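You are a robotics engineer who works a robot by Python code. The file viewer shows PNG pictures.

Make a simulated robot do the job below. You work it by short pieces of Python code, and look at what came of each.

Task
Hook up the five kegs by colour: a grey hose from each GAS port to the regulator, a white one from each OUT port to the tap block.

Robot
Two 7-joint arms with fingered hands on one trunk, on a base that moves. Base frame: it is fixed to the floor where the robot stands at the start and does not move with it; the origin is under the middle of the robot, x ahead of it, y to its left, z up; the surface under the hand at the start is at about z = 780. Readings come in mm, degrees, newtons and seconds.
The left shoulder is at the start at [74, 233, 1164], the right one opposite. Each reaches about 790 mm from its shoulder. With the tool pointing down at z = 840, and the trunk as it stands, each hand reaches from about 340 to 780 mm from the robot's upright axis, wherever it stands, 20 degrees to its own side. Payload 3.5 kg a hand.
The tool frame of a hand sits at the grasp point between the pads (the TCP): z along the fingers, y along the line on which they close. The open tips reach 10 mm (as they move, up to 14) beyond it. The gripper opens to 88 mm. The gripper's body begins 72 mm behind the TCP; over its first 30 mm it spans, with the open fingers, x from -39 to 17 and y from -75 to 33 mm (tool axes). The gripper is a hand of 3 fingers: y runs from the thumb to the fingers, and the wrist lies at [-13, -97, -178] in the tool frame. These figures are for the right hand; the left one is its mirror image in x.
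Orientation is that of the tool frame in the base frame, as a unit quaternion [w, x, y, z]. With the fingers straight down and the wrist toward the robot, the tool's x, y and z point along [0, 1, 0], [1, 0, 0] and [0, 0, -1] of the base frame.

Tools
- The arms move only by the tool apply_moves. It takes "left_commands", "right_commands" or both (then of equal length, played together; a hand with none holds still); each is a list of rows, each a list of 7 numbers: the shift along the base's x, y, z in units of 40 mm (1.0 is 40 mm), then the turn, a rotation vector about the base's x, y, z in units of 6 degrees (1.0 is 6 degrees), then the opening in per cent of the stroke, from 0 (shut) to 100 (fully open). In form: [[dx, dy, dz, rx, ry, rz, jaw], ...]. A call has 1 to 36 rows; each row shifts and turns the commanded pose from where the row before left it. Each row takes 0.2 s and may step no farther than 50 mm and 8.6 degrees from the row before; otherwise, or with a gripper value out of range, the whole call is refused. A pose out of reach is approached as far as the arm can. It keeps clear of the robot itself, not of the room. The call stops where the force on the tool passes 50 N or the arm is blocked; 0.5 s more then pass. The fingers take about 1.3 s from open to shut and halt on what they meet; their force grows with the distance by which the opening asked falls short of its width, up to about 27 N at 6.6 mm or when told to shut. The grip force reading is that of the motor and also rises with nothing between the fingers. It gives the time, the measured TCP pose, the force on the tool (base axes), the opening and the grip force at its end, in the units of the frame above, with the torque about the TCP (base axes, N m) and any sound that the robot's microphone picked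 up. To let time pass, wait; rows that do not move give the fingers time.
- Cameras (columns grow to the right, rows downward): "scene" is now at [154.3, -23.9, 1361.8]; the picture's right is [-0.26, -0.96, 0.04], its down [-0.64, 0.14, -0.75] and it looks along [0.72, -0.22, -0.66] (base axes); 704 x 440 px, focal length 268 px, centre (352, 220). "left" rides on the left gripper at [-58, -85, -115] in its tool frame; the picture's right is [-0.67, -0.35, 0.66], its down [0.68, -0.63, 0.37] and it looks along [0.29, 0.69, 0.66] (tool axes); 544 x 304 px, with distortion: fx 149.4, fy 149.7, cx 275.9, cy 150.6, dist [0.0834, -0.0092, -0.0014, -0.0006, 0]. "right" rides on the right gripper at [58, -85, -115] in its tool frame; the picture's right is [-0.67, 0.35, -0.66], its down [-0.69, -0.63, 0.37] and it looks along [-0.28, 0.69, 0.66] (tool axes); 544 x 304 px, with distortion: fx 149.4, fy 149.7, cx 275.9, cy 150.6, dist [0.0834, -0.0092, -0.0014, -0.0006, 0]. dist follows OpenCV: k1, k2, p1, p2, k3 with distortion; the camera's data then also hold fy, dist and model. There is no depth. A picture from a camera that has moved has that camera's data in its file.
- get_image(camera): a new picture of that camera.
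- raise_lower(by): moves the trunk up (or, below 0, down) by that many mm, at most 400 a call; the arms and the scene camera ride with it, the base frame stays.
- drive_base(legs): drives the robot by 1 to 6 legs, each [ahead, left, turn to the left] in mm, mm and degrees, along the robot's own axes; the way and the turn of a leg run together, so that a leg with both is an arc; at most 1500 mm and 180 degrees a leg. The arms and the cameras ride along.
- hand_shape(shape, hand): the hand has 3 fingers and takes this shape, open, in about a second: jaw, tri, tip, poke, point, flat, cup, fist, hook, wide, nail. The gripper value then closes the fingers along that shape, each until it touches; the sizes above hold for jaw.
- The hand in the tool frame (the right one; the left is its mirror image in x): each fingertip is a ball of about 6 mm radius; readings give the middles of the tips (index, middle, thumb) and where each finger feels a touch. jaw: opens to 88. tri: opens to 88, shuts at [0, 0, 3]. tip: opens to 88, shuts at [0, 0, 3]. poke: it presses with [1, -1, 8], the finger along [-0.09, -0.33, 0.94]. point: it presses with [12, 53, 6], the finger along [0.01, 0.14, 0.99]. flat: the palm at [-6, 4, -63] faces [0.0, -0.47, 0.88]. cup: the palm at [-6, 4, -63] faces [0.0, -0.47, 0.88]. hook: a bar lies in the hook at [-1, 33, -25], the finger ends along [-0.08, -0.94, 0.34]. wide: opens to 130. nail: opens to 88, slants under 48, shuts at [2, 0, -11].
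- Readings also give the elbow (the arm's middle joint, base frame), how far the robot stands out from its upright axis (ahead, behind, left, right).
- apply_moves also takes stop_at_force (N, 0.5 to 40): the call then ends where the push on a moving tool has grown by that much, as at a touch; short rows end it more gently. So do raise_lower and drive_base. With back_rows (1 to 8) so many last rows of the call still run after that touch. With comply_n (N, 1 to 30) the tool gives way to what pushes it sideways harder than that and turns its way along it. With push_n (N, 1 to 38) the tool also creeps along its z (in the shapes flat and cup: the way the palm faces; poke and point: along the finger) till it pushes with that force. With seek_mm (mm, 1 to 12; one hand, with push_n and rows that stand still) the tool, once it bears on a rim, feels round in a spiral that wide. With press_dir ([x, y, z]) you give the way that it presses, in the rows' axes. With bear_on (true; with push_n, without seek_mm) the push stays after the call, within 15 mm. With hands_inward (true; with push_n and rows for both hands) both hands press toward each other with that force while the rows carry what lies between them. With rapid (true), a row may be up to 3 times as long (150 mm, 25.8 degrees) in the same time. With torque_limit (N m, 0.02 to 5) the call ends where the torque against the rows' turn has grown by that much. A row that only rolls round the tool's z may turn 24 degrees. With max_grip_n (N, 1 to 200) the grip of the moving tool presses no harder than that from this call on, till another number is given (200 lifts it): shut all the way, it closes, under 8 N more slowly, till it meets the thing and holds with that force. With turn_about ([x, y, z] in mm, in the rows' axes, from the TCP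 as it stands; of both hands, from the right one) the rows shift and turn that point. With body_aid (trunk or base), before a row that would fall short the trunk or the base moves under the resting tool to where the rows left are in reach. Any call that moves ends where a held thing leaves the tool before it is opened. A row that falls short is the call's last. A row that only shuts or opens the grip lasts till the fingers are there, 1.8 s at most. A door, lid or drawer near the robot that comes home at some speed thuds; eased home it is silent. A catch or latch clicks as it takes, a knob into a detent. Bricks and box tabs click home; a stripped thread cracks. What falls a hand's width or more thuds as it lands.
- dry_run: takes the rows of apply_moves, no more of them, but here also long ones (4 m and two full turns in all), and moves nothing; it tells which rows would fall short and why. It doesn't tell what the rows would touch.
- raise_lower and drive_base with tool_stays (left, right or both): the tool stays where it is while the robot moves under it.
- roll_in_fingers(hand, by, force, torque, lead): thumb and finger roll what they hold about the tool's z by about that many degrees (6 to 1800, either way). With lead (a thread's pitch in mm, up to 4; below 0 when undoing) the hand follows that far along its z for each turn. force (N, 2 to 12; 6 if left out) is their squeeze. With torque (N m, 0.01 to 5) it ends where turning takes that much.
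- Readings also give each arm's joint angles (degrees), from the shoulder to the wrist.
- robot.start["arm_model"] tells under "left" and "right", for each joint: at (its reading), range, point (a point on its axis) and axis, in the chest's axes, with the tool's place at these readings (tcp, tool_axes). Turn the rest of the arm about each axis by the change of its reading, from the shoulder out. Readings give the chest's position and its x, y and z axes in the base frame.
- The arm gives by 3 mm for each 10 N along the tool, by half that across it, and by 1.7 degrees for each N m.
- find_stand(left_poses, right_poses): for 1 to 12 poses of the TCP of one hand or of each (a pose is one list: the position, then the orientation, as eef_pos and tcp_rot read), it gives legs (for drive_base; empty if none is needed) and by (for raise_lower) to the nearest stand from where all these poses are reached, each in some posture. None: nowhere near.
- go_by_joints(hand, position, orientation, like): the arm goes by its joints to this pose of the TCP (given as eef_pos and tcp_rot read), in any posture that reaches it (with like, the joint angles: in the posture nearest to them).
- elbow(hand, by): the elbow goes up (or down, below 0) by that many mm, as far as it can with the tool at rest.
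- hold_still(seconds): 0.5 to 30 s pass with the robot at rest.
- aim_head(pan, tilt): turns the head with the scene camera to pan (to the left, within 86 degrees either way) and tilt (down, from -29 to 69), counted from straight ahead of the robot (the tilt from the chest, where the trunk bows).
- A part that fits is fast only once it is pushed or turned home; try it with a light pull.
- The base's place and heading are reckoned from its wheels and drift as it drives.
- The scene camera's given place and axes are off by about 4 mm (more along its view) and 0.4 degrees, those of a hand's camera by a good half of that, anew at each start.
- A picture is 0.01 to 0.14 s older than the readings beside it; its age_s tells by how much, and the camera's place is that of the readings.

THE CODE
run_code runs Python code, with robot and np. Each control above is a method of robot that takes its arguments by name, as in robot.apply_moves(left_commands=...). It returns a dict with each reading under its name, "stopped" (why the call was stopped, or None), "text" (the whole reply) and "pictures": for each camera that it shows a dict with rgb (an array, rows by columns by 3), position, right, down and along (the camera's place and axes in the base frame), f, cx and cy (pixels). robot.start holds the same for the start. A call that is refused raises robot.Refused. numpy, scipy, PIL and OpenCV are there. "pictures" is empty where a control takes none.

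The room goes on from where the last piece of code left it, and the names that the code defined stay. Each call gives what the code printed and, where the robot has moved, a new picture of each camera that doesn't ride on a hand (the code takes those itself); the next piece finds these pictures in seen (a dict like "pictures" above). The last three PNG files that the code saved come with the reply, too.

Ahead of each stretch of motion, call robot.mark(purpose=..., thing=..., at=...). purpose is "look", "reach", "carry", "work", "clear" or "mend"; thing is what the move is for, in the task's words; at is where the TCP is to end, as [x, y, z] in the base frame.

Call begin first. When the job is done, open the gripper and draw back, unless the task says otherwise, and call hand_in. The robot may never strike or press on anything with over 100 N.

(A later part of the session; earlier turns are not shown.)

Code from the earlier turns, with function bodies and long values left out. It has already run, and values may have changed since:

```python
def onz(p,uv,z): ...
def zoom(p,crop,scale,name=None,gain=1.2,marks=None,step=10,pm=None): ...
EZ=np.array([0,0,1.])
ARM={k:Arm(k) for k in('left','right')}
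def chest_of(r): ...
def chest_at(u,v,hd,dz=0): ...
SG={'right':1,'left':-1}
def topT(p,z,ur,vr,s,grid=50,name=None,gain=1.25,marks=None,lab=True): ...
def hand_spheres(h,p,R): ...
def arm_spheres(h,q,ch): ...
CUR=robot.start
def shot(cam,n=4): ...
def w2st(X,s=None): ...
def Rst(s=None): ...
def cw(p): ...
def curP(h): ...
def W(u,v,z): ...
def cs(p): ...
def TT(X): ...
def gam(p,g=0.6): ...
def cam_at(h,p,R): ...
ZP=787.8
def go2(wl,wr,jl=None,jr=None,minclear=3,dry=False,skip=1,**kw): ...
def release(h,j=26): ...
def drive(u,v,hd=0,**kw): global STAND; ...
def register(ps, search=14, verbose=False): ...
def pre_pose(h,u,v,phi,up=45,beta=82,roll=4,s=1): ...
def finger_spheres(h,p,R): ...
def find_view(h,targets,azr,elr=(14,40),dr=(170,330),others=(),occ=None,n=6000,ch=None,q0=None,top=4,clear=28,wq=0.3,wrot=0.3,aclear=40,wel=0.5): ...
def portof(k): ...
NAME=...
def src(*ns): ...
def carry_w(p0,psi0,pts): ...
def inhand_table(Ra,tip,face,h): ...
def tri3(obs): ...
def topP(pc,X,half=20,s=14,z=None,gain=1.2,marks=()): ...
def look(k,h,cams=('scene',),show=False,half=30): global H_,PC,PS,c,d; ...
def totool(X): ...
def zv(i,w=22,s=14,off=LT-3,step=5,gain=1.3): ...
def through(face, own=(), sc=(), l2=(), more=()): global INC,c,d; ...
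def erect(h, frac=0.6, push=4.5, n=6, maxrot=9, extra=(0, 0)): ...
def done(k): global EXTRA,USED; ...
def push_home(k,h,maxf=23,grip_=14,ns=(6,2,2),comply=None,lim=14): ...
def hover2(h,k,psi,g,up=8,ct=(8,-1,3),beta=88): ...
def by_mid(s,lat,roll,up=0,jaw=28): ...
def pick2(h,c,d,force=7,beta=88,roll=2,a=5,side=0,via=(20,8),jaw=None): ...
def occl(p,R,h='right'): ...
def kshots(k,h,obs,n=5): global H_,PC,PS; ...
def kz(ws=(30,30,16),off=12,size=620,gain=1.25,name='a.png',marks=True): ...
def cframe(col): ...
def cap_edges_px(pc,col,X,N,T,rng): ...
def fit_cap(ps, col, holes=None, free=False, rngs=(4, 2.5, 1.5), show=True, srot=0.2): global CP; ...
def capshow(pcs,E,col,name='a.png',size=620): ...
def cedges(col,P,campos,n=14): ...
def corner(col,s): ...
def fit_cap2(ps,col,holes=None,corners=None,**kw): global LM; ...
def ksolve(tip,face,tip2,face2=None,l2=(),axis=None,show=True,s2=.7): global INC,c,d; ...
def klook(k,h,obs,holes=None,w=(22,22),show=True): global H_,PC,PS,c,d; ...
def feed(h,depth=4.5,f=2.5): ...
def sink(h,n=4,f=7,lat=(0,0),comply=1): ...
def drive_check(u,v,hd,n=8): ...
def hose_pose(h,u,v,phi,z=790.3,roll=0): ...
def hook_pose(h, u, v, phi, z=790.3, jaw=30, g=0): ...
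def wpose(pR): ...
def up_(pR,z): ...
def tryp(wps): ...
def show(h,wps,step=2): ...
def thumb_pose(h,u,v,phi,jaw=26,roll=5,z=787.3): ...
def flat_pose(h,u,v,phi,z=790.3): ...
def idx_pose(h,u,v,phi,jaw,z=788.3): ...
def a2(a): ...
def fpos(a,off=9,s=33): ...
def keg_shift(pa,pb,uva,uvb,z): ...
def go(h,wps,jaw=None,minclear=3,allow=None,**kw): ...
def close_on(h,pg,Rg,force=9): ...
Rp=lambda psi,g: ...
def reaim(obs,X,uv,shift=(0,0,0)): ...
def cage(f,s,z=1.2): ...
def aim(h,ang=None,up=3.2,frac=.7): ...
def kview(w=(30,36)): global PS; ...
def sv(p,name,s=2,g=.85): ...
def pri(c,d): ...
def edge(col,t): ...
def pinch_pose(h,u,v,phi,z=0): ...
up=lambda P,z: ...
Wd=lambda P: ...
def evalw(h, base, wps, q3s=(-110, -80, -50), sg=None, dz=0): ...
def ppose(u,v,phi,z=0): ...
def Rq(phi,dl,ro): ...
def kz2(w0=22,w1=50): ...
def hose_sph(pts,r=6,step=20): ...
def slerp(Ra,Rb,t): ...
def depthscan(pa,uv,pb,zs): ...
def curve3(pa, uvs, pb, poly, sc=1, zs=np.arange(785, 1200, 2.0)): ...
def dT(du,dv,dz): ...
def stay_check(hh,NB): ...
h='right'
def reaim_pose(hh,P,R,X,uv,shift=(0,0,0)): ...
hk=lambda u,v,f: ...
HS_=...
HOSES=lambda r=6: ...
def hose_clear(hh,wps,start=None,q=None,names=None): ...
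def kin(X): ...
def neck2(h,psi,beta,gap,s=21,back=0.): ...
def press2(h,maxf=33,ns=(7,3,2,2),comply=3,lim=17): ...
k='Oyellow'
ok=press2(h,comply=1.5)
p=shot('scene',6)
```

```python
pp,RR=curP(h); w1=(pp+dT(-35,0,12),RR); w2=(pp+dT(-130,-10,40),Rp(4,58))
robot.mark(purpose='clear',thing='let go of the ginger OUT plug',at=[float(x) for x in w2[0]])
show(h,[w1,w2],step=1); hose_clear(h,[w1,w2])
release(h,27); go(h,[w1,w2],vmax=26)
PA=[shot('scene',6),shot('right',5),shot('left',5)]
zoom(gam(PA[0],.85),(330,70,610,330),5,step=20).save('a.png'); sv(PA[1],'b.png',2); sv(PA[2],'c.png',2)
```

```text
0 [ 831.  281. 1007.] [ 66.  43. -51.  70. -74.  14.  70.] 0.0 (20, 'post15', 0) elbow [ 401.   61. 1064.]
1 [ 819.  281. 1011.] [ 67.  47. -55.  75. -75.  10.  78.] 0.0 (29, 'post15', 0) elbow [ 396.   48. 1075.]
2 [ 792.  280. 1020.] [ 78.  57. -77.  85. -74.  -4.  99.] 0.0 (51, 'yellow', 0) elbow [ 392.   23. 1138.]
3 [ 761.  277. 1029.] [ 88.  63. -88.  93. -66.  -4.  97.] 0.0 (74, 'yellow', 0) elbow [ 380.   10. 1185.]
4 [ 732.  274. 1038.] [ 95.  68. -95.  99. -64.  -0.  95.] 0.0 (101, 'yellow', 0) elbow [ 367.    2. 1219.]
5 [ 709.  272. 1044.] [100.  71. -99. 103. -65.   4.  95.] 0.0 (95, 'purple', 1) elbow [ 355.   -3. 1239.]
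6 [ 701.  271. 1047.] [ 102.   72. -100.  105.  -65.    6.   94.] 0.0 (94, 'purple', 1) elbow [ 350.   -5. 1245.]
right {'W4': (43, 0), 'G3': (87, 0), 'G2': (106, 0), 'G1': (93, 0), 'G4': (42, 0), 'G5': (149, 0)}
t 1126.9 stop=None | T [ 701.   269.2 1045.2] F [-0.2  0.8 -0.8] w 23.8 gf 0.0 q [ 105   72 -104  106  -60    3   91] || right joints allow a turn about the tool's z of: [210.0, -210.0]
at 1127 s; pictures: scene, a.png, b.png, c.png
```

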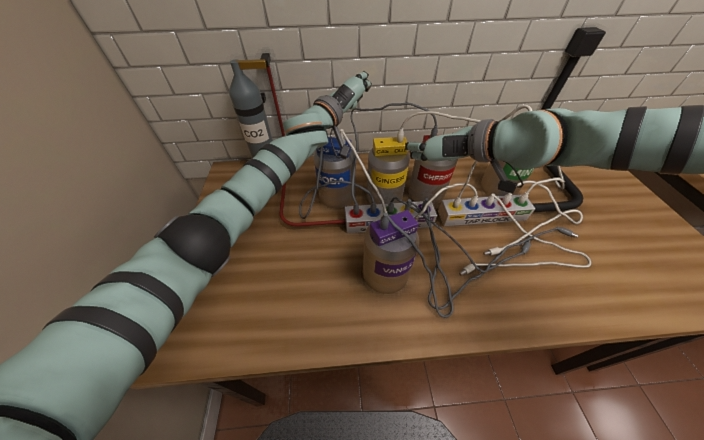

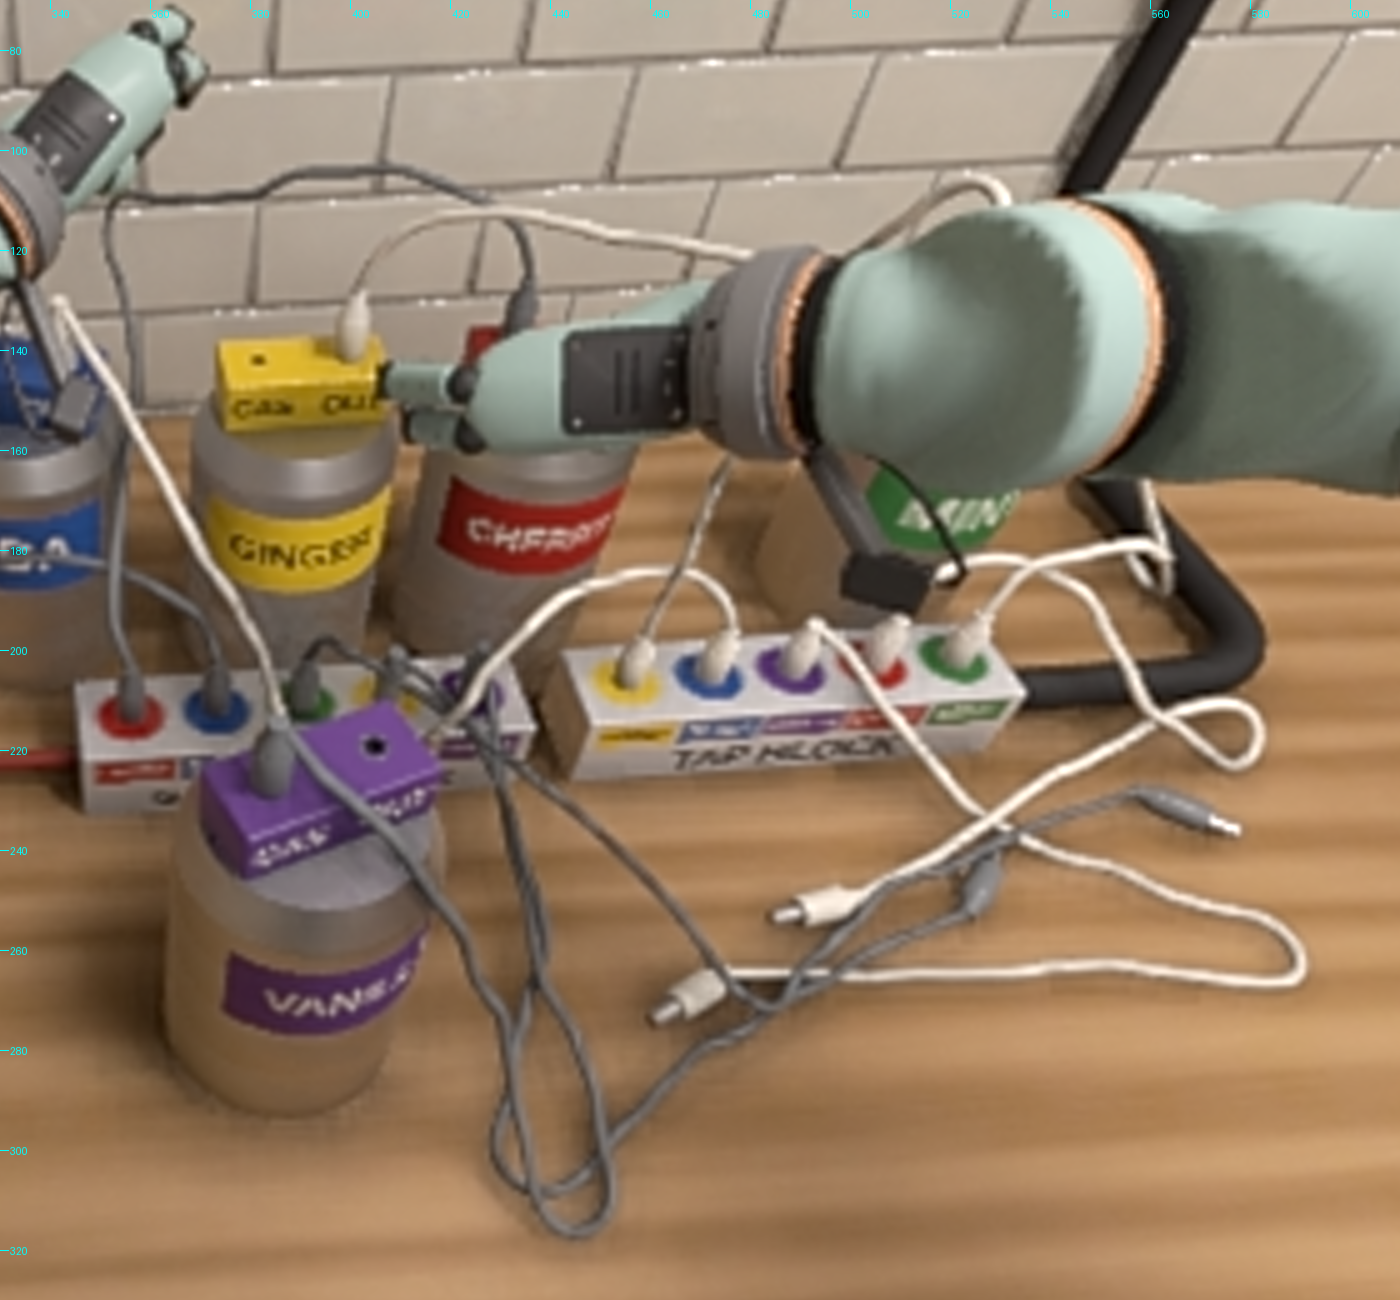

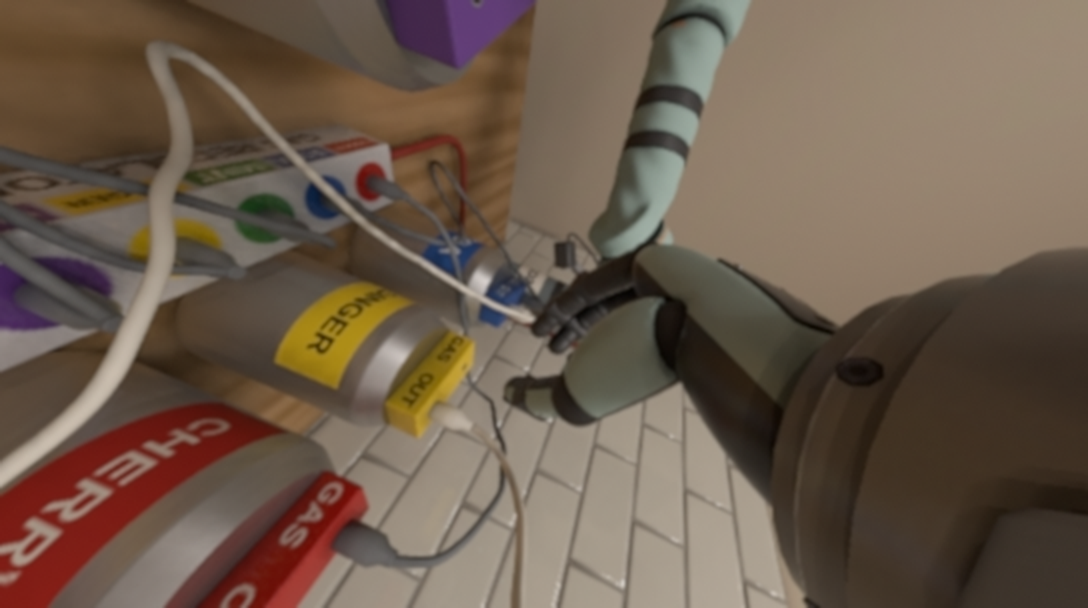

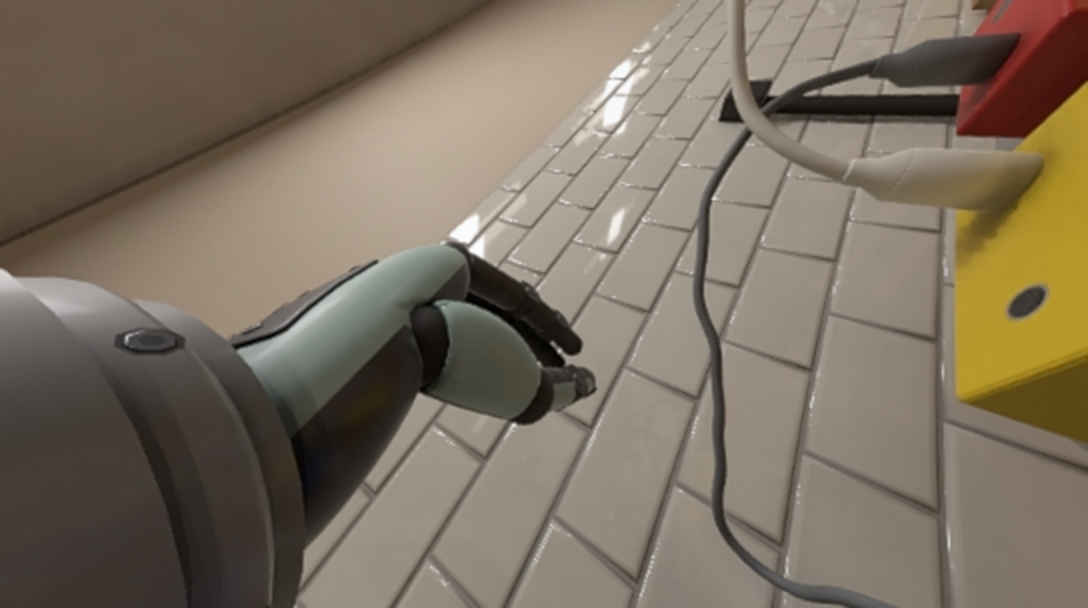

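```python
X=curve3(cs(PA[0]),[(404,123),(409,117),(420,112.5),(432,112),(445,114),(460,117.5)],cs(PA[1]),[(470,425),(500,455),(517,500),(520,550),(517,605)],sc=2,zs=np.arange(950,1200,1.))
for uv in [(478,121.5),(505,117),(527,105.5),(532,112),(475,163),(467,183)]:
    print(uv,[TT(onz(cs(PA[0]),uv,z)).round(0).tolist() for z in (900,950,1000,1050,1100)])
topT(cw(PA[0]),ZP,(430,800),(-320,320),2.4,grid=50,name='a.png')
```

```text
(404, 123) [ 839.  278. 1023.] 0.3
(409, 117) [ 833.  270. 1041.] 0.0
(420, 112.5) [ 818.  251. 1059.] 0.4
(432, 112) [ 798.  232. 1070.] 0.5
(445, 114) [ 776.  211. 1076.] 0.1
(460, 117.5) [ 747.  191. 1083.] 9.9
(478, 121.5) [[1032.0, -26.0, 900.0], [949.0, 25.0, 950.0], [866.0, 76.0, 1000.0], [784.0, 128.0, 1050.0], [701.0, 179.0, 1100.0]]
(505, 117) [[1051.0, -126.0, 900.0], [966.0, -64.0, 950.0], [881.0, -2.0, 1000.0], [796.0, 60.0, 1050.0], [712.0, 122.0, 1100.0]]
(527, 105.5) [[1119.0, -237.0, 900.0], [1026.0, -163.0, 950.0], [934.0, -89.0, 1000.0], [842.0, -16.0, 1050.0], [750.0, 58.0, 1100.0]]
(532, 112) [[1074.0, -231.0, 900.0], [987.0, -158.0, 950.0], [899.0, -85.0, 1000.0], [812.0, -12.0, 1050.0], [725.0, 61.0, 1100.0]]
(475, 163) [[824.0, 65.0, 900.0], [764.0, 107.0, 950.0], [703.0, 148.0, 1000.0], [643.0, 189.0, 1050.0], [582.0, 230.0, 1100.0]]
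(467, 183) [[747.0, 116.0, 900.0], [695.0, 152.0, 950.0], [643.0, 188.0, 1000.0], [591.0, 224.0, 1050.0], [538.0, 260.0, 1100.0]]
at 1127 s; pictures: a.png
```

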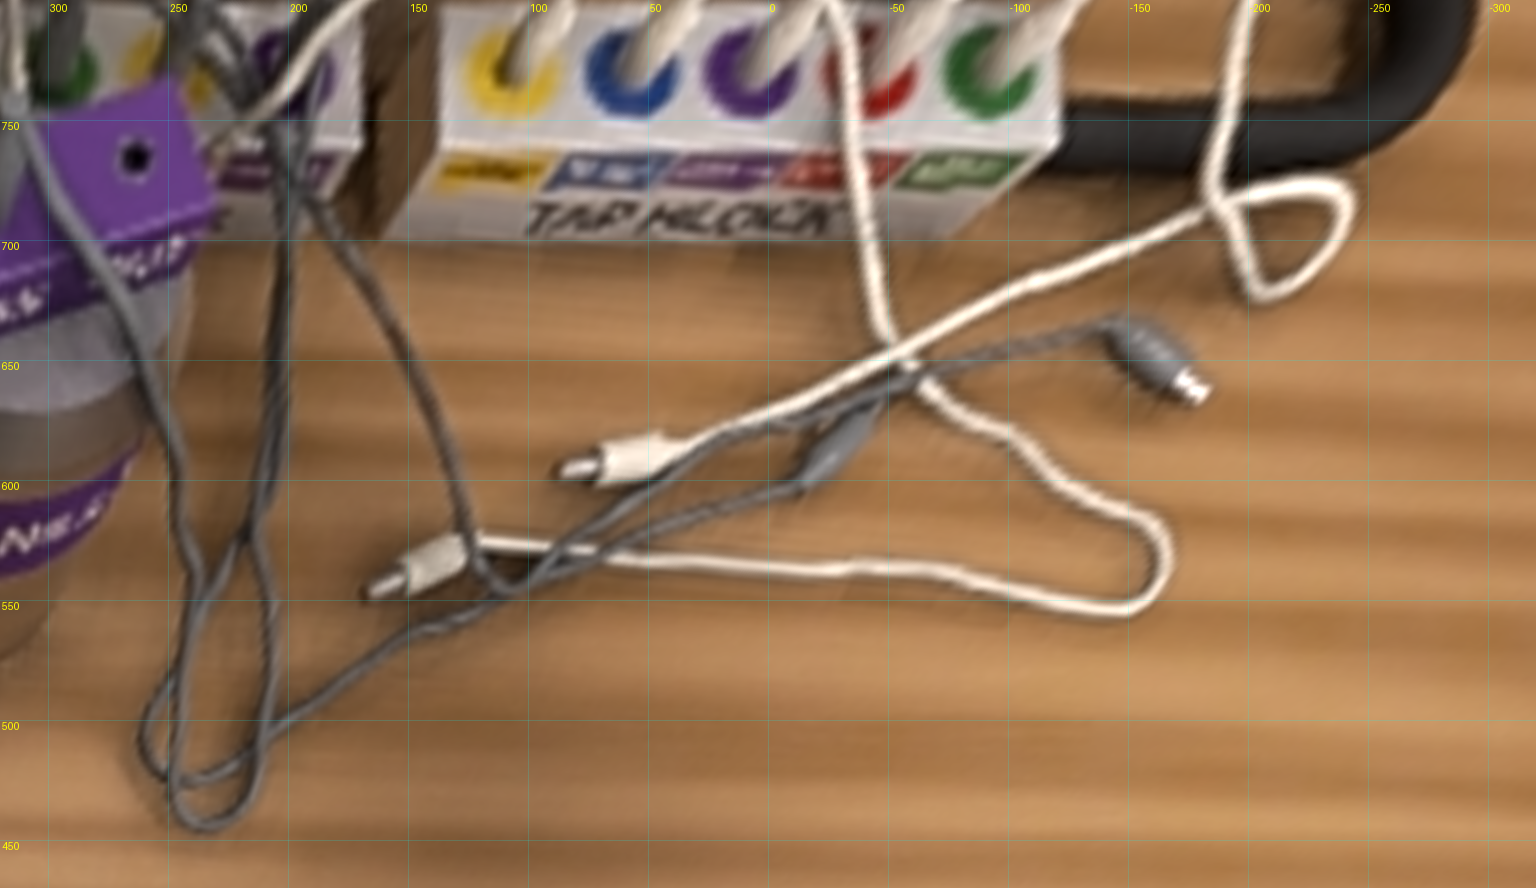

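```python
HS_['W5']=[(839,281,1012),(833,270,1041),(818,251,1059),(798,232,1070),(776,211,1076),(750,150,1072),(755,80,1055),(775,20,1065),(785,25,1085),(785,70,1030),(764,107,950),(735,122,866)]
def seqG(hh,u,v,phi,kk,psi,mid):
    global h
    h=hh; s=SG[hh]; pre=pre_pose(h,u,v,phi,up=26,beta=88,roll=2); g0=pre_pose(h,u,v,phi,up=0,beta=88,roll=2); hv=hover2(h,kk,psi,81,ct=(4,-1.5,3),up=9); pf=psi+90*s
    f=lambda t:phi+(pf-phi)*t
    w=[pre,g0,(W(*mid[0]),Rq(f(.1),5,15)),(W(*mid[1]),Rq(f(.4),15,45)),(W(*mid[2]),Rq(f(.75),45,68)),(hv[0]+dT(-25,0,18),Rq(pf,74,77)),hv]
    return w
for base in [(115,0,0),(115,37,0),(115,70,0),(115,50,-8)]:
    print(base)
    for psi in(0,12):
        print(' G3',psi,evalw('left',base,seqG('left',650,-160,-125,'Ggreen',psi,[(650,-150,840),(665,-120,930),(740,-70,1020)])))
    for psi in(0,12):
        print(' G2',psi,evalw('left',base,seqG('left',612,-27,-50,'Gyellow',psi,[(612,-10,850),(640,90,960),(720,260,1050)])))
    for psi in(10,25):
        print(' W2',psi,evalw('right',base,seqG('right',608,55,97,'Ored',psi,[(608,55,840),(640,80,930),(740,120,1020)])))
    for psi in(30,45):
        print(' W1',psi,evalw('right',base,seqG('right',565,138,117,'Opurple',psi,[(565,138,840),(550,160,930),(545,240,1020)])))
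h='right'
```

```text
(115, 0, 0)
 G3 0 [(30, [82, 8, -80, 64, 61, -56, 68], [107, 27, -117, 70, -22, -34, 80], (15, 'post7', 0)), (22, [64, -1, -50, 63, 45, -72, 51], [92, 31, -89, 70, -15, -25, 41], (15, 'post7', 0))]
 G3 12 [(31, [82, 8, -80, 64, 61, -56, 68], [108, 23, -116, 70, 5, -45, 64], (9, 'post7', 0)), (22, [64, -1, -50, 63, 45, -72, 51], [91, 26, -86, 70, 4, -43, 31], (9, 'post7', 0))]
 G2 0 [(2, [54, 0, -50, 80, 53, -144, 153], [107, 58, -145, 67, -77, -57, 149], (-20, 'post1', 8)), (-7, [78, 12, -80, 81, 171, 128, -101], [107, 58, -145, 67, 73, 57, -61], (-20, 'post1', 8))]
 G2 12 [(2, [54, 0, -50, 80, 53, -144, 153], [108, 62, -139, 78, -60, -45, 124], (-1, 'post1', 8)), (-7, [78, 12, -80, 81, 171, 128, -101], [111, 59, -145, 77, 98, 48, -79], (-1, 'post1', 8))]
 W2 10 [(33, [49, 10, -50, 94, 38, -104, 91], [100, 11, -104, 44, -57, -16, 94], (19, 'post11', 0)), (11, [74, 23, -80, 95, 56, -91, 116], [111, 4, -136, 43, -43, -29, 121], (19, 'post11', 0))]
 W2 25 [(11, [49, 10, -50, 94, 153, 104, -154], [100, 6, -118, 27, 52, 36, -31], (27, 'post11', 0)), (5, [49, 10, -50, 94, 38, -104, 91], [102, 6, -124, 27, -102, -37, 167], (27, 'post11', 0))]
 W1 30 [(21, [47, -1, -50, 89, 35, -95, 70], [105, 2, -96, 77, -11, -35, 48], (18, 'post1', 0)), (17, [75, 13, -80, 90, 53, -81, 98], [126, -4, -118, 77, -13, -45, 89], (18, 'post1', 0))]
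 W1 45 [(22, [75, 13, -80, 90, 53, -81, 98], [122, -1, -120, 72, -51, -40, 116], (27, 'post1', 0)), (22, [47, -1, -50, 89, 35, -95, 70], [96, 6, -86, 72, -61, -8, 69], (27, 'post1', 0))]
(115, 37, 0)
 G3 0 [(23, [84, 0, -80, 53, 63, -54, 65], [109, 20, -121, 64, -18, -34, 82], (15, 'post7', 0)), (15, [69, -8, -50, 52, 43, -67, 50], [94, 25, -92, 64, -13, -26, 43], (15, 'post7', 0))]
 G3 12 [(23, [84, 0, -80, 53, 63, -54, 65], [110, 16, -118, 63, 10, -44, 64], (9, 'post7', 0)), (15, [69, -8, -50, 52, 43, -67, 50], [93, 20, -87, 63, 5, -43, 32], (9, 'post7', 0))]
 G2 0 [(2, [80, 5, -80, 72, 82, -126, 169], [109, 56, -145, 72, -72, -54, 142], (-20, 'post1', 8)), (2, [58, -6, -50, 71, 122, 140, -136], [103, 62, -131, 72, 72, 45, -64], (-20, 'post1', 8))]
 G2 12 [(2, [58, -6, -50, 71, 122, 140, -136], [106, 61, -132, 81, 105, 40, -89], (-1, 'post1', 8)), (2, [58, -6, -50, 71, 50, -140, 152], [112, 56, -143, 81, -49, -47, 119], (-1, 'post1', 8))]
 W2 10 [(37, [47, 16, -50, 100, 41, -103, 91], [100, 19, -103, 53, -54, -18, 90], (19, 'post11', 0)), (12, [73, 29, -80, 100, 55, -90, 115], [113, 11, -135, 53, -42, -34, 119], (19, 'post11', 0))]
 W2 25 [(14, [47, 16, -50, 100, 41, -103, 91], [102, 15, -118, 40, -102, -36, 158], (27, 'post11', 0)), (7, [47, 16, -50, 100, 157, 103, -153], [76, 7, -29, 39, 116, -38, -142], (27, 'post11', 0))]
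 W1 30 [(28, [45, 6, -50, 96, 39, -96, 70], [103, 10, -95, 87, -10, -37, 46], (18, 'post1', 0)), (24, [73, 20, -80, 97, 52, -81, 98], [124, 3, -117, 86, -13, -49, 87], (18, 'post1', 0))]
 W1 45 [(29, [45, 6, -50, 96, 39, -96, 70], [95, 13, -87, 82, -53, -11, 62], (27, 'post1', 0)), (28, [73, 20, -80, 97, 52, -81, 98], [121, 7, -119, 81, -51, -42, 111], (27, 'post1', 0))]
(115, 70, 0)
 G3 0 [(13, [87, -10, -80, 38, 66, -50, 58], [111, 13, -126, 57, -14, -34, 86], (15, 'post7', 0)), (8, [75, -15, -50, 38, 43, -60, 48], [97, 18, -95, 58, -12, -26, 46], (15, 'post7', 0))]
 G3 12 [(13, [87, -10, -80, 38, 67, -50, 58], [111, 8, -122, 55, 14, -41, 65], (9, 'post7', 0)), (8, [75, -15, -50, 38, 43, -60, 48], [95, 13, -90, 55, 7, -41, 33], (9, 'post7', 0))]
 G2 0 [(2, [62, -12, -50, 62, 126, 135, -130], [103, 60, -128, 75, 79, 41, -69], (-20, 'post1', 8)), (2, [62, -12, -50, 62, 47, -135, 150], [111, 54, -145, 75, -66, -53, 137], (-20, 'post1', 8))]
 G2 12 [(2, [62, -12, -50, 62, 126, 135, -130], [106, 60, -128, 83, 113, 39, -98], (-1, 'post1', 8)), (2, [62, -12, -50, 62, 47, -135, 150], [114, 53, -144, 83, -41, -49, 114], (-1, 'post1', 8))]
 W2 10 [(32, [46, 23, -50, 104, 44, -102, 91], [98, 25, -101, 60, -56, -19, 89], (19, 'post11', 0)), (14, [71, 35, -80, 105, 54, -88, 114], [113, 17, -133, 59, -44, -36, 118], (19, 'post11', 0))]
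 W2 25 [(17, [46, 23, -50, 104, 44, -102, 91], [101, 22, -114, 47, -105, -36, 155], (27, 'post11', 0)), (10, [71, 35, -80, 105, 54, -88, 114], [108, 16, -137, 46, -77, -47, 155], (27, 'post11', 0))]
 W1 30 [(25, [72, 26, -80, 103, 51, -80, 98], [123, 9, -117, 94, -15, -52, 85], (18, 'post1', 0)), (25, [44, 12, -50, 102, 42, -96, 71], [101, 16, -94, 94, -11, -39, 44], (18, 'post1', 0))]
 W1 45 [(24, [44, 12, -50, 102, 42, -96, 71], [93, 19, -87, 89, -49, -11, 57], (27, 'post1', 0)), (23, [72, 26, -80, 103, 51, -80, 98], [118, 13, -117, 88, -53, -41, 106], (27, 'post1', 0))]
(115, 50, -8)
 G3 0 [(25, [82, 10, -80, 64, 59, -59, 75], [110, 30, -122, 75, -10, -42, 78], (15, 'post7', 0)), (24, [65, 1, -50, 63, 43, -73, 59], [92, 36, -92, 76, -7, -35, 42], (15, 'post7', 0))]
 G3 12 [(29, [82, 10, -80, 63, 59, -59, 75], [109, 26, -118, 74, 13, -53, 65], (9, 'post7', 0)), (24, [65, 1, -50, 63, 43, -73, 59], [90, 31, -87, 74, 8, -51, 34], (9, 'post7', 0))]
 G2 0 [(2, [56, 2, -50, 79, 116, 151, -140], [110, 70, -145, 82, 81, 52, -74], (-20, 'post1', 8)), (2, [56, 2, -50, 79, 62, -151, 166], [103, 76, -130, 83, -82, -43, 131], (-20, 'post1', 8))]
 G2 12 [(2, [56, 2, -50, 79, 116, 151, -140], [113, 70, -145, 90, 108, 48, -95], (-1, 'post1', 8)), (2, [56, 2, -50, 79, 62, -151, 166], [100, 77, -122, 91, -52, -36, 97], (-1, 'post1', 8))]
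 W2 10 [(26, [49, 9, -50, 93, 39, -98, 82], [101, 3, -108, 34, -94, -18, 136], (19, 'post11', 0)), (12, [75, 22, -80, 94, 54, -85, 107], [109, -1, -135, 33, -65, -29, 141], (19, 'post11', 0))]
 W2 25 []
 W1 30 [(22, [46, -1, -50, 90, 37, -92, 62], [101, 3, -91, 81, -15, -29, 42], (19, 'post1', 0)), (19, [75, 13, -80, 91, 52, -76, 90], [123, -2, -112, 81, -22, -42, 87], (19, 'post1', 0))]
 W1 45 [(24, [75, 13, -80, 91, 52, -76, 90], [118, 1, -113, 74, -66, -35, 117], (27, 'post1', 0)), (22, [46, -1, -50, 90, 37, -92, 62], [87, 3, -76, 74, -61, 5, 50], (27, 'post1', 0))]
at 1127 s; pictures: none, as the robot has not moved
```

```python
NB=(115,25,0); Cw,CRw=chest_at(*NB); chn=(w2st(Cw),Rst().T@CRw)
h='left'; hv=hover2(h,'Ggreen',6,81,ct=(4,-1.5,3),up=9)
ql,er=ARM[h].ik(chn[1].T@(hv[0]-chn[0]),chn[1].T@hv[1],np.array([95,24,-90,66,-5,-35,37.]),40,margin=4); print(ql.round(0),er)
So=arm_spheres('left',ql,chn)[0]; Og=np.vstack([hand_spheres('left',*hv),finger_spheres('left',*hv)])
HG=portof('Ggreen'); HS_['W3']=[(842,-81,1012),(830,-110,990),(800,-150,900),(780,-170,850)]
print('left cam now',TT(cam_at('left',*curP('left'))['position']))
V=find_view('right',[HG+2*EZ,HG+12*EZ],(-170,-30),elr=(12,28),dr=(110,260),others=[So,HOSES()],occ=[Og,Og],aclear=22,clear=24,ch=chn,q0=np.array([75,14,-33,44,-7,6,23.]),n=9000,top=6)
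```

```text
[ 94.  25. -91.  67.  -3. -35.  37.] 0.0
left cam now [ 752.2  417.8 1028.5]
333 found
tcp [ 937. -101. 1051.] cam [ 794. -144. 1012.] az -112 el 15 L 121 rot 6 sc 4.09 [ 84.  25. -57.  18.  -5.  36.  31.] [77. 20.]
tcp [ 906. -105. 1058.] cam [ 761. -120. 1008.] az -132 el 13 L 117 rot 11 sc 3.40 [ 65.  28. -29.  53.  -3.  11.  28.] [ 63. 111.]
tcp [ 922. -103. 1066.] cam [ 786. -153. 1012.] az -113 el 14 L 132 rot 8 sc 3.12 [ 78.  32. -49.  35.  -8.  31.  25.] [91. 33.]
tcp [ 867. -139. 1076.] cam [ 726. -129. 1015.] az -140 el 13 L 150 rot 18 sc 2.97 [ 52.  26. -16.  76.  -8.  -9.  24.] [41. 81.]
tcp [ 915. -112. 1052.] cam [ 768. -140. 1016.] az -124 el 15 L 131 rot 16 sc 2.76 [ 76.  38. -55.  54.  -1.   1.  35.] [131.  35.]
tcp [ 888. -165. 1004.] cam [ 735. -156. 1024.] az -130 el 15 L 164 rot 57 sc 3.68 [ 55.  31. -23.  62.  23.  -6.  52.] [ 32. 179.]
at 1127 s; pictures: none, as the robot has not moved
```

```python
def to_pre(p,R,chn):
    C0,CR0=chest_of(CUR); Q=CR0@chn[1].T; return C0+Q@(p-chn[0]),Q@R
VO=V[1]
h='left'; Lpost=(W(590,-70,1075),Rq(-112,0,0)); Lpre=to_pre(*Lpost,chn)
Rpost=(W(620,-340,1085),VO[2]); Rpre=to_pre(*Rpost,chn); print(TT(Lpre[0]),TT(Rpre[0]))
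pl,Rl=curP('left'); pr,Rr=curP('right')
wl=[(pl+dT(-110,10,25),slerp(Rl,Lpre[1],.25)),Lpre]; wr=[(pr+dT(-70,-70,15),slerp(Rr,Rpre[1],.4)),Rpre]
show('left',wl,3); show('right',wr,3); hose_clear('left',wl); hose_clear('right',wr)
go2(wl,wr,jl=26,jr=8,dry=True,vmax=40)
```

```text
[ 574.5  324.6 1085.5] [ 581.3   53.  1095.5]
0 [ 889.  370. 1078.] [ 75.  14. -33.  43.  -7.   7.  23.] 0.0 (42, 'post13', 3) elbow [ 487.  648. 1062.]
3 [ 804.  377. 1096.] [ 71.  28. -45.  82.  17. -37.  42.] 0.0 (89, 'post1', 9) elbow [ 488.  725. 1062.]
6 [ 712.  362. 1097.] [ 74.  25. -42.  98.  44. -81.  57.] 0.0 (107, 'post1', 9) elbow [ 493.  706. 1072.]
9 [ 630.  340. 1090.] [  79.   16.  -39.  100.   69. -117.   82.] 0.0 (90, 'post1', 2) elbow [ 494.  649. 1084.]
12 [ 574.  325. 1086.] [  84.   11.  -39.   97.   91. -137.  104.] 0.0 (90, 'post1', 2) elbow [ 493.  618. 1102.]
0 [ 701.  269. 1045.] [ 103.   72. -103.  105.  -60.    4.   91.] 0.0 (93, 'purple', 1) elbow [ 352.   -4. 1250.]
3 [ 659.  228. 1054.] [ 74.  84. -73. 115. -57.   1.  90.] 0.0 (111, 'purple', 1) elbow [ 286.  -56. 1193.]
6 [ 618.  160. 1070.] [ 18.  77. -12. 119. -50.   9.  83.] 0.0 (164, 'purple', 0) elbow [ 193.  -76. 1086.]
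9 [ 591.   81. 1089.] [  1.  63.  12. 117. -43.  16.  81.] 0.0 (234, 'table', 9) elbow [ 134.  -55. 1018.]
11 [ 581.   53. 1096.] [ -2.  60.  17. 116. -40.  16.  83.] 0.0 (231, 'table', 12) elbow [ 119.  -47. 1005.]
left {'W4': (40, 0), 'G3': (168, 0), 'G2': (199, 0), 'G1': (77, 11), 'G4': (38, 0), 'G5': (59, 0), 'W5': (99, 2), 'W3': (436, 0)}
right {'W4': (135, 0), 'G3': (156, 0), 'G2': (166, 0), 'G1': (108, 0), 'G4': (135, 0), 'G5': (182, 0), 'W5': (82, 0), 'W3': (290, 11)}
12 rows (48, 'post13', 3, 'left', 1) 0 [  84.   11.  -38.   97.   91. -137.  104.] [ -2.  60.  17. 116. -40.  16.  83.]
at 1127 s; pictures: scene
```

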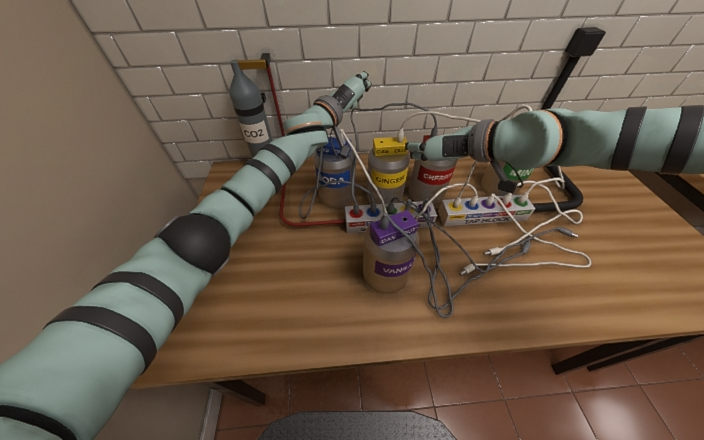

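```python
h='left'; Lpost=(W(600,140,1070),Rq(-110,15,40)); Lpre=to_pre(*Lpost,chn)
Rpost=(W(640,-330,1075),VO[2]); Rpre=to_pre(*Rpost,chn); print(TT(Lpre[0]),TT(Rpre[0]))
wl=[(pl+dT(-110,30,20),slerp(Rl,Lpre[1],.3)),Lpre]; wr=[(pr+dT(-60,-70,12),slerp(Rr,Rpre[1],.4)),Rpre]
show('left',wl,3); show('right',wr,4); hose_clear('left',wl); hose_clear('right',wr)
robot.mark(purpose='reach',thing='free plug of the mint gas hose',at=[float(x) for x in W(650,-160,815)])
go2(wl,wr,jl=26,jr=8,vmax=40)
drive_check(*NB)
PB=[shot('scene',6),shot('right',5),shot('left',5)]
zoom(gam(PB[0],.85),(330,70,610,330),5,step=20).save('a.png'); sv(PB[1],'b.png',2)
```

```text
[ 602.4  532.9 1080.7] [ 602.2   61.3 1085.6]
0 [ 889.  370. 1078.] [ 75.  14. -33.  43.  -7.   7.  23.] 0.0 (42, 'post13', 3) elbow [ 487.  648. 1062.]
3 [ 804.  394. 1093.] [ 63.  25. -37.  84.   6. -30.  35.] 0.0 (83, 'post13', 2) elbow [ 469.  726. 1020.]
6 [ 702.  459. 1090.] [ 51.  32. -31. 117.  22. -66.  44.] 0.0 (108, 'post1', 9) elbow [433. 782. 985.]
9 [ 611.  526. 1082.] [ 41.  34. -23. 140.  38. -97.  55.] 0.0 (81, 'lwall', 16) elbow [397. 811. 960.]
10 [ 602.  533. 1081.] [  41.   34.  -22.  142.   40. -100.   56.] 0.0 (81, 'lwall', 16) elbow [394. 812. 956.]
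0 [ 701.  269. 1045.] [ 103.   72. -103.  105.  -60.    4.   91.] 0.0 (93, 'purple', 1) elbow [ 352.   -4. 1250.]
4 [ 650.  208. 1056.] [ 53.  84. -51. 116. -54.   3.  86.] 0.0 (122, 'purple', 0) elbow [ 259.  -69. 1153.]
8 [ 616.  112. 1075.] [  9.  67.   1. 115. -44.  13.  78.] 0.0 (210, 'purple', 0) elbow [ 167.  -62. 1033.]
11 [ 602.   61. 1086.] [  2.  59.  12. 113. -39.  15.  80.] 0.0 (218, 'table', 12) elbow [ 139.  -46. 1001.]
left {'W4': (40, 0), 'G3': (168, 0), 'G2': (199, 0), 'G1': (90, 4), 'G4': (38, 0), 'G5': (59, 0), 'W5': (103, 1), 'W3': (436, 0)}
right {'W4': (135, 0), 'G3': (156, 0), 'G2': (166, 0), 'G1': (108, 0), 'G4': (135, 0), 'G5': (182, 0), 'W5': (82, 0), 'W3': (274, 11)}
11 rows (45, 'post13', 3, 'left', 1) 0 [  40.   34.  -22.  142.   39. -100.   56.] [  2.  59.  12. 113. -39.  15.  80.] 
t 1129.6 stop=None | T [ 603.   535.7 1081.6] F [-0.1 -0.9  0. ] w 21.2 gf 0.1 q [  40   33  -21  142   40 -100   54] || left joints allow a turn about the tool's z of: [300.0, -70.0] ; right joints allow a turn about the tool's z of: [280.0, -220.0]
t 1129.6 stop=None | T [ 602.    62.8 1085.5] F [-0.4  0.4  0.8] w 6.6 gf 0.2 q [  2  61  12 114 -36  14  79] || left joints allow a turn about the tool's z of: [300.0, -70.0] ; right joints allow a turn about the tool's z of: [280.0, -220.0]
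left (59, 'post1', 30, np.float64(0.5)) end (104, 'purple', 14, np.float64(1.0))
right (202, 'green', 29, np.float64(0.38)) end (215, 'table', 13, np.float64(1.0))
at 1130 s; pictures: scene, a.png, b.png
```

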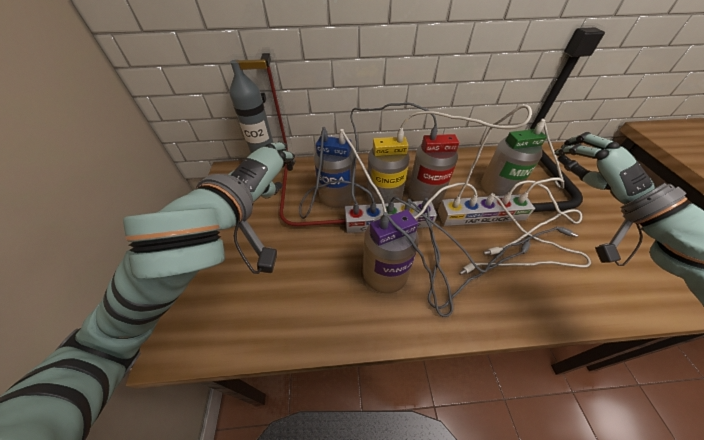

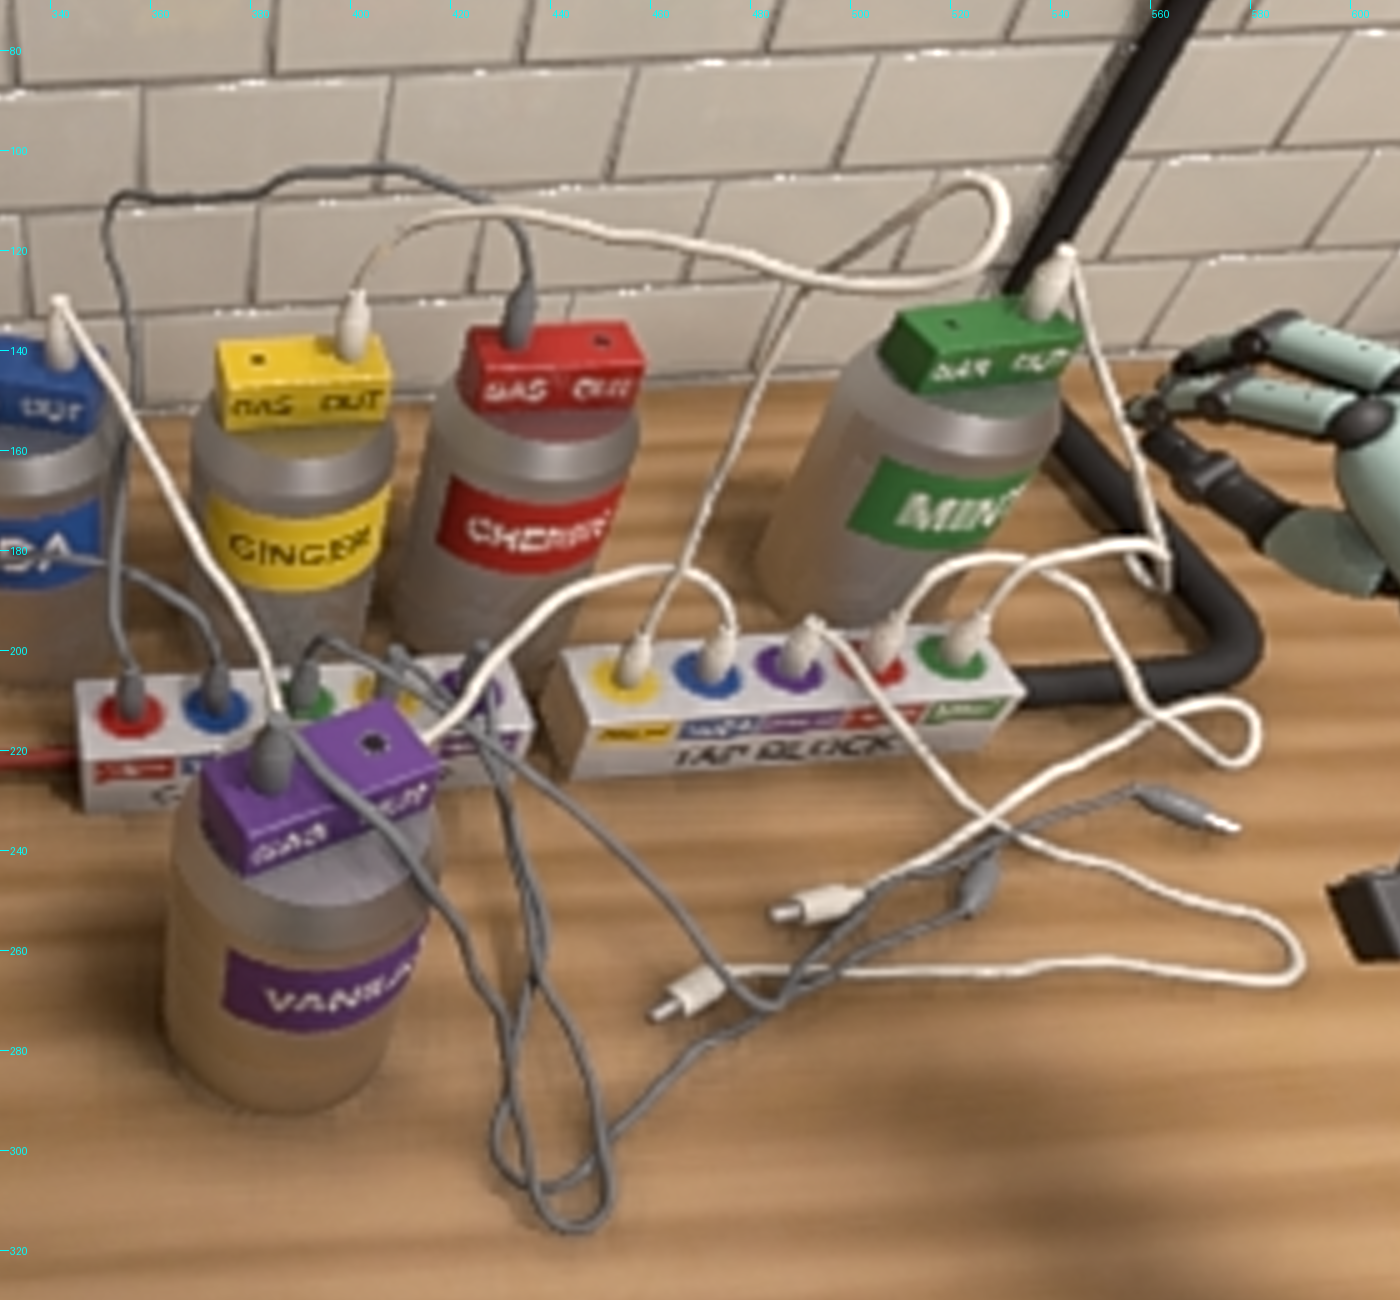

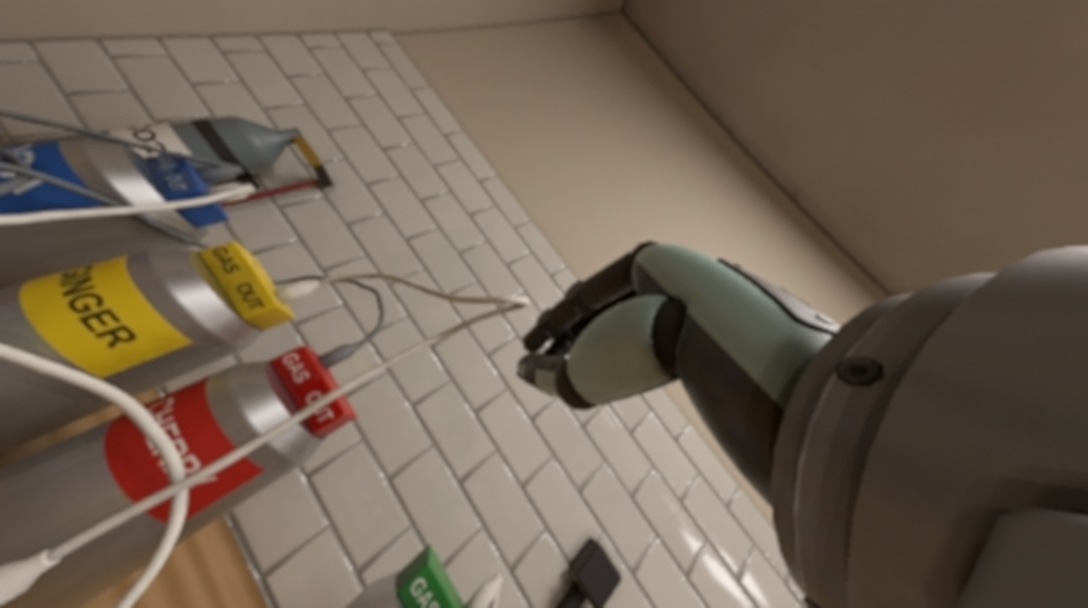

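```python
XA=curve3(cs(PB[0]),[(420,112.5),(432,112),(445,114),(460,117.5),(478,121.5),(495,126),(510,127),(524,123),(530,116),(530,108)],cs(PB[1]),[(320,283),(350,276),(385,277),(415,288),(445,297),(480,301),(510,301),(528,301)],sc=2,zs=np.arange(950,1250,1.))
print()
XB=curve3(cs(PB[0]),[(524,105),(515,110),(505,118),(492,127),(483,143),(475,163),(467,183)],cs(PB[1]),[(528,302),(490,312),(450,333),(400,362),(340,393),(260,443),(170,492),(55,555)],sc=2,zs=np.arange(850,1250,1.))
```

```text
(420, 112.5) [ 818.  251. 1059.] 0.1
(432, 112) [ 799.  231. 1069.] 0.1
(445, 114) [ 777.  210. 1075.] 0.3
(460, 117.5) [ 753.  187. 1079.] 0.4
(478, 121.5) [ 725.  163. 1085.] 0.4
(495, 126) [ 696.  143. 1091.] 0.6
(510, 127) [ 678.  127. 1099.] 0.3
(524, 123) [ 667.  112. 1112.] 0.5
(530, 116) [ 669.  106. 1124.] 0.0
(530, 108) [ 679.  106. 1133.] 0.2

(524, 105) [ 692.  109. 1132.] 0.0
(515, 110) [ 700.  116. 1119.] 0.0
(505, 118) [ 709.  122. 1099.] 0.3
(492, 127) [ 728.  126. 1069.] 0.3
(483, 143) [ 732.  129. 1029.] 0.3
(475, 163) [730. 129. 977.] 0.2
(467, 183) [730. 128. 916.] 0.3
at 1130 s; pictures: none, as the robot has not moved
```

```python
HS_['W5']=[(839,281,1012),(833,270,1041)]+[tuple(x) for x in XA]+[tuple(x) for x in XB]+[(732,127,866)]
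drive(*NB)
p=shot('scene',6); register([p]); PC0=p
print('left',TT(curP('left')[0]),'right',TT(curP('right')[0]))
zoom(gam(p,.85),(200,70,520,350),4.5,step=20).save('a.png')
```

```text
stop None base [112.3  15.    0.3] []
stand 11 [ 3.08  1.82 -0.17] n 3 median err 0.19 bad []
left [ 599.6  135.3 1081.5] right [ 637.9 -335.8 1086.2]
at 1133 s; pictures: scene, a.png
```

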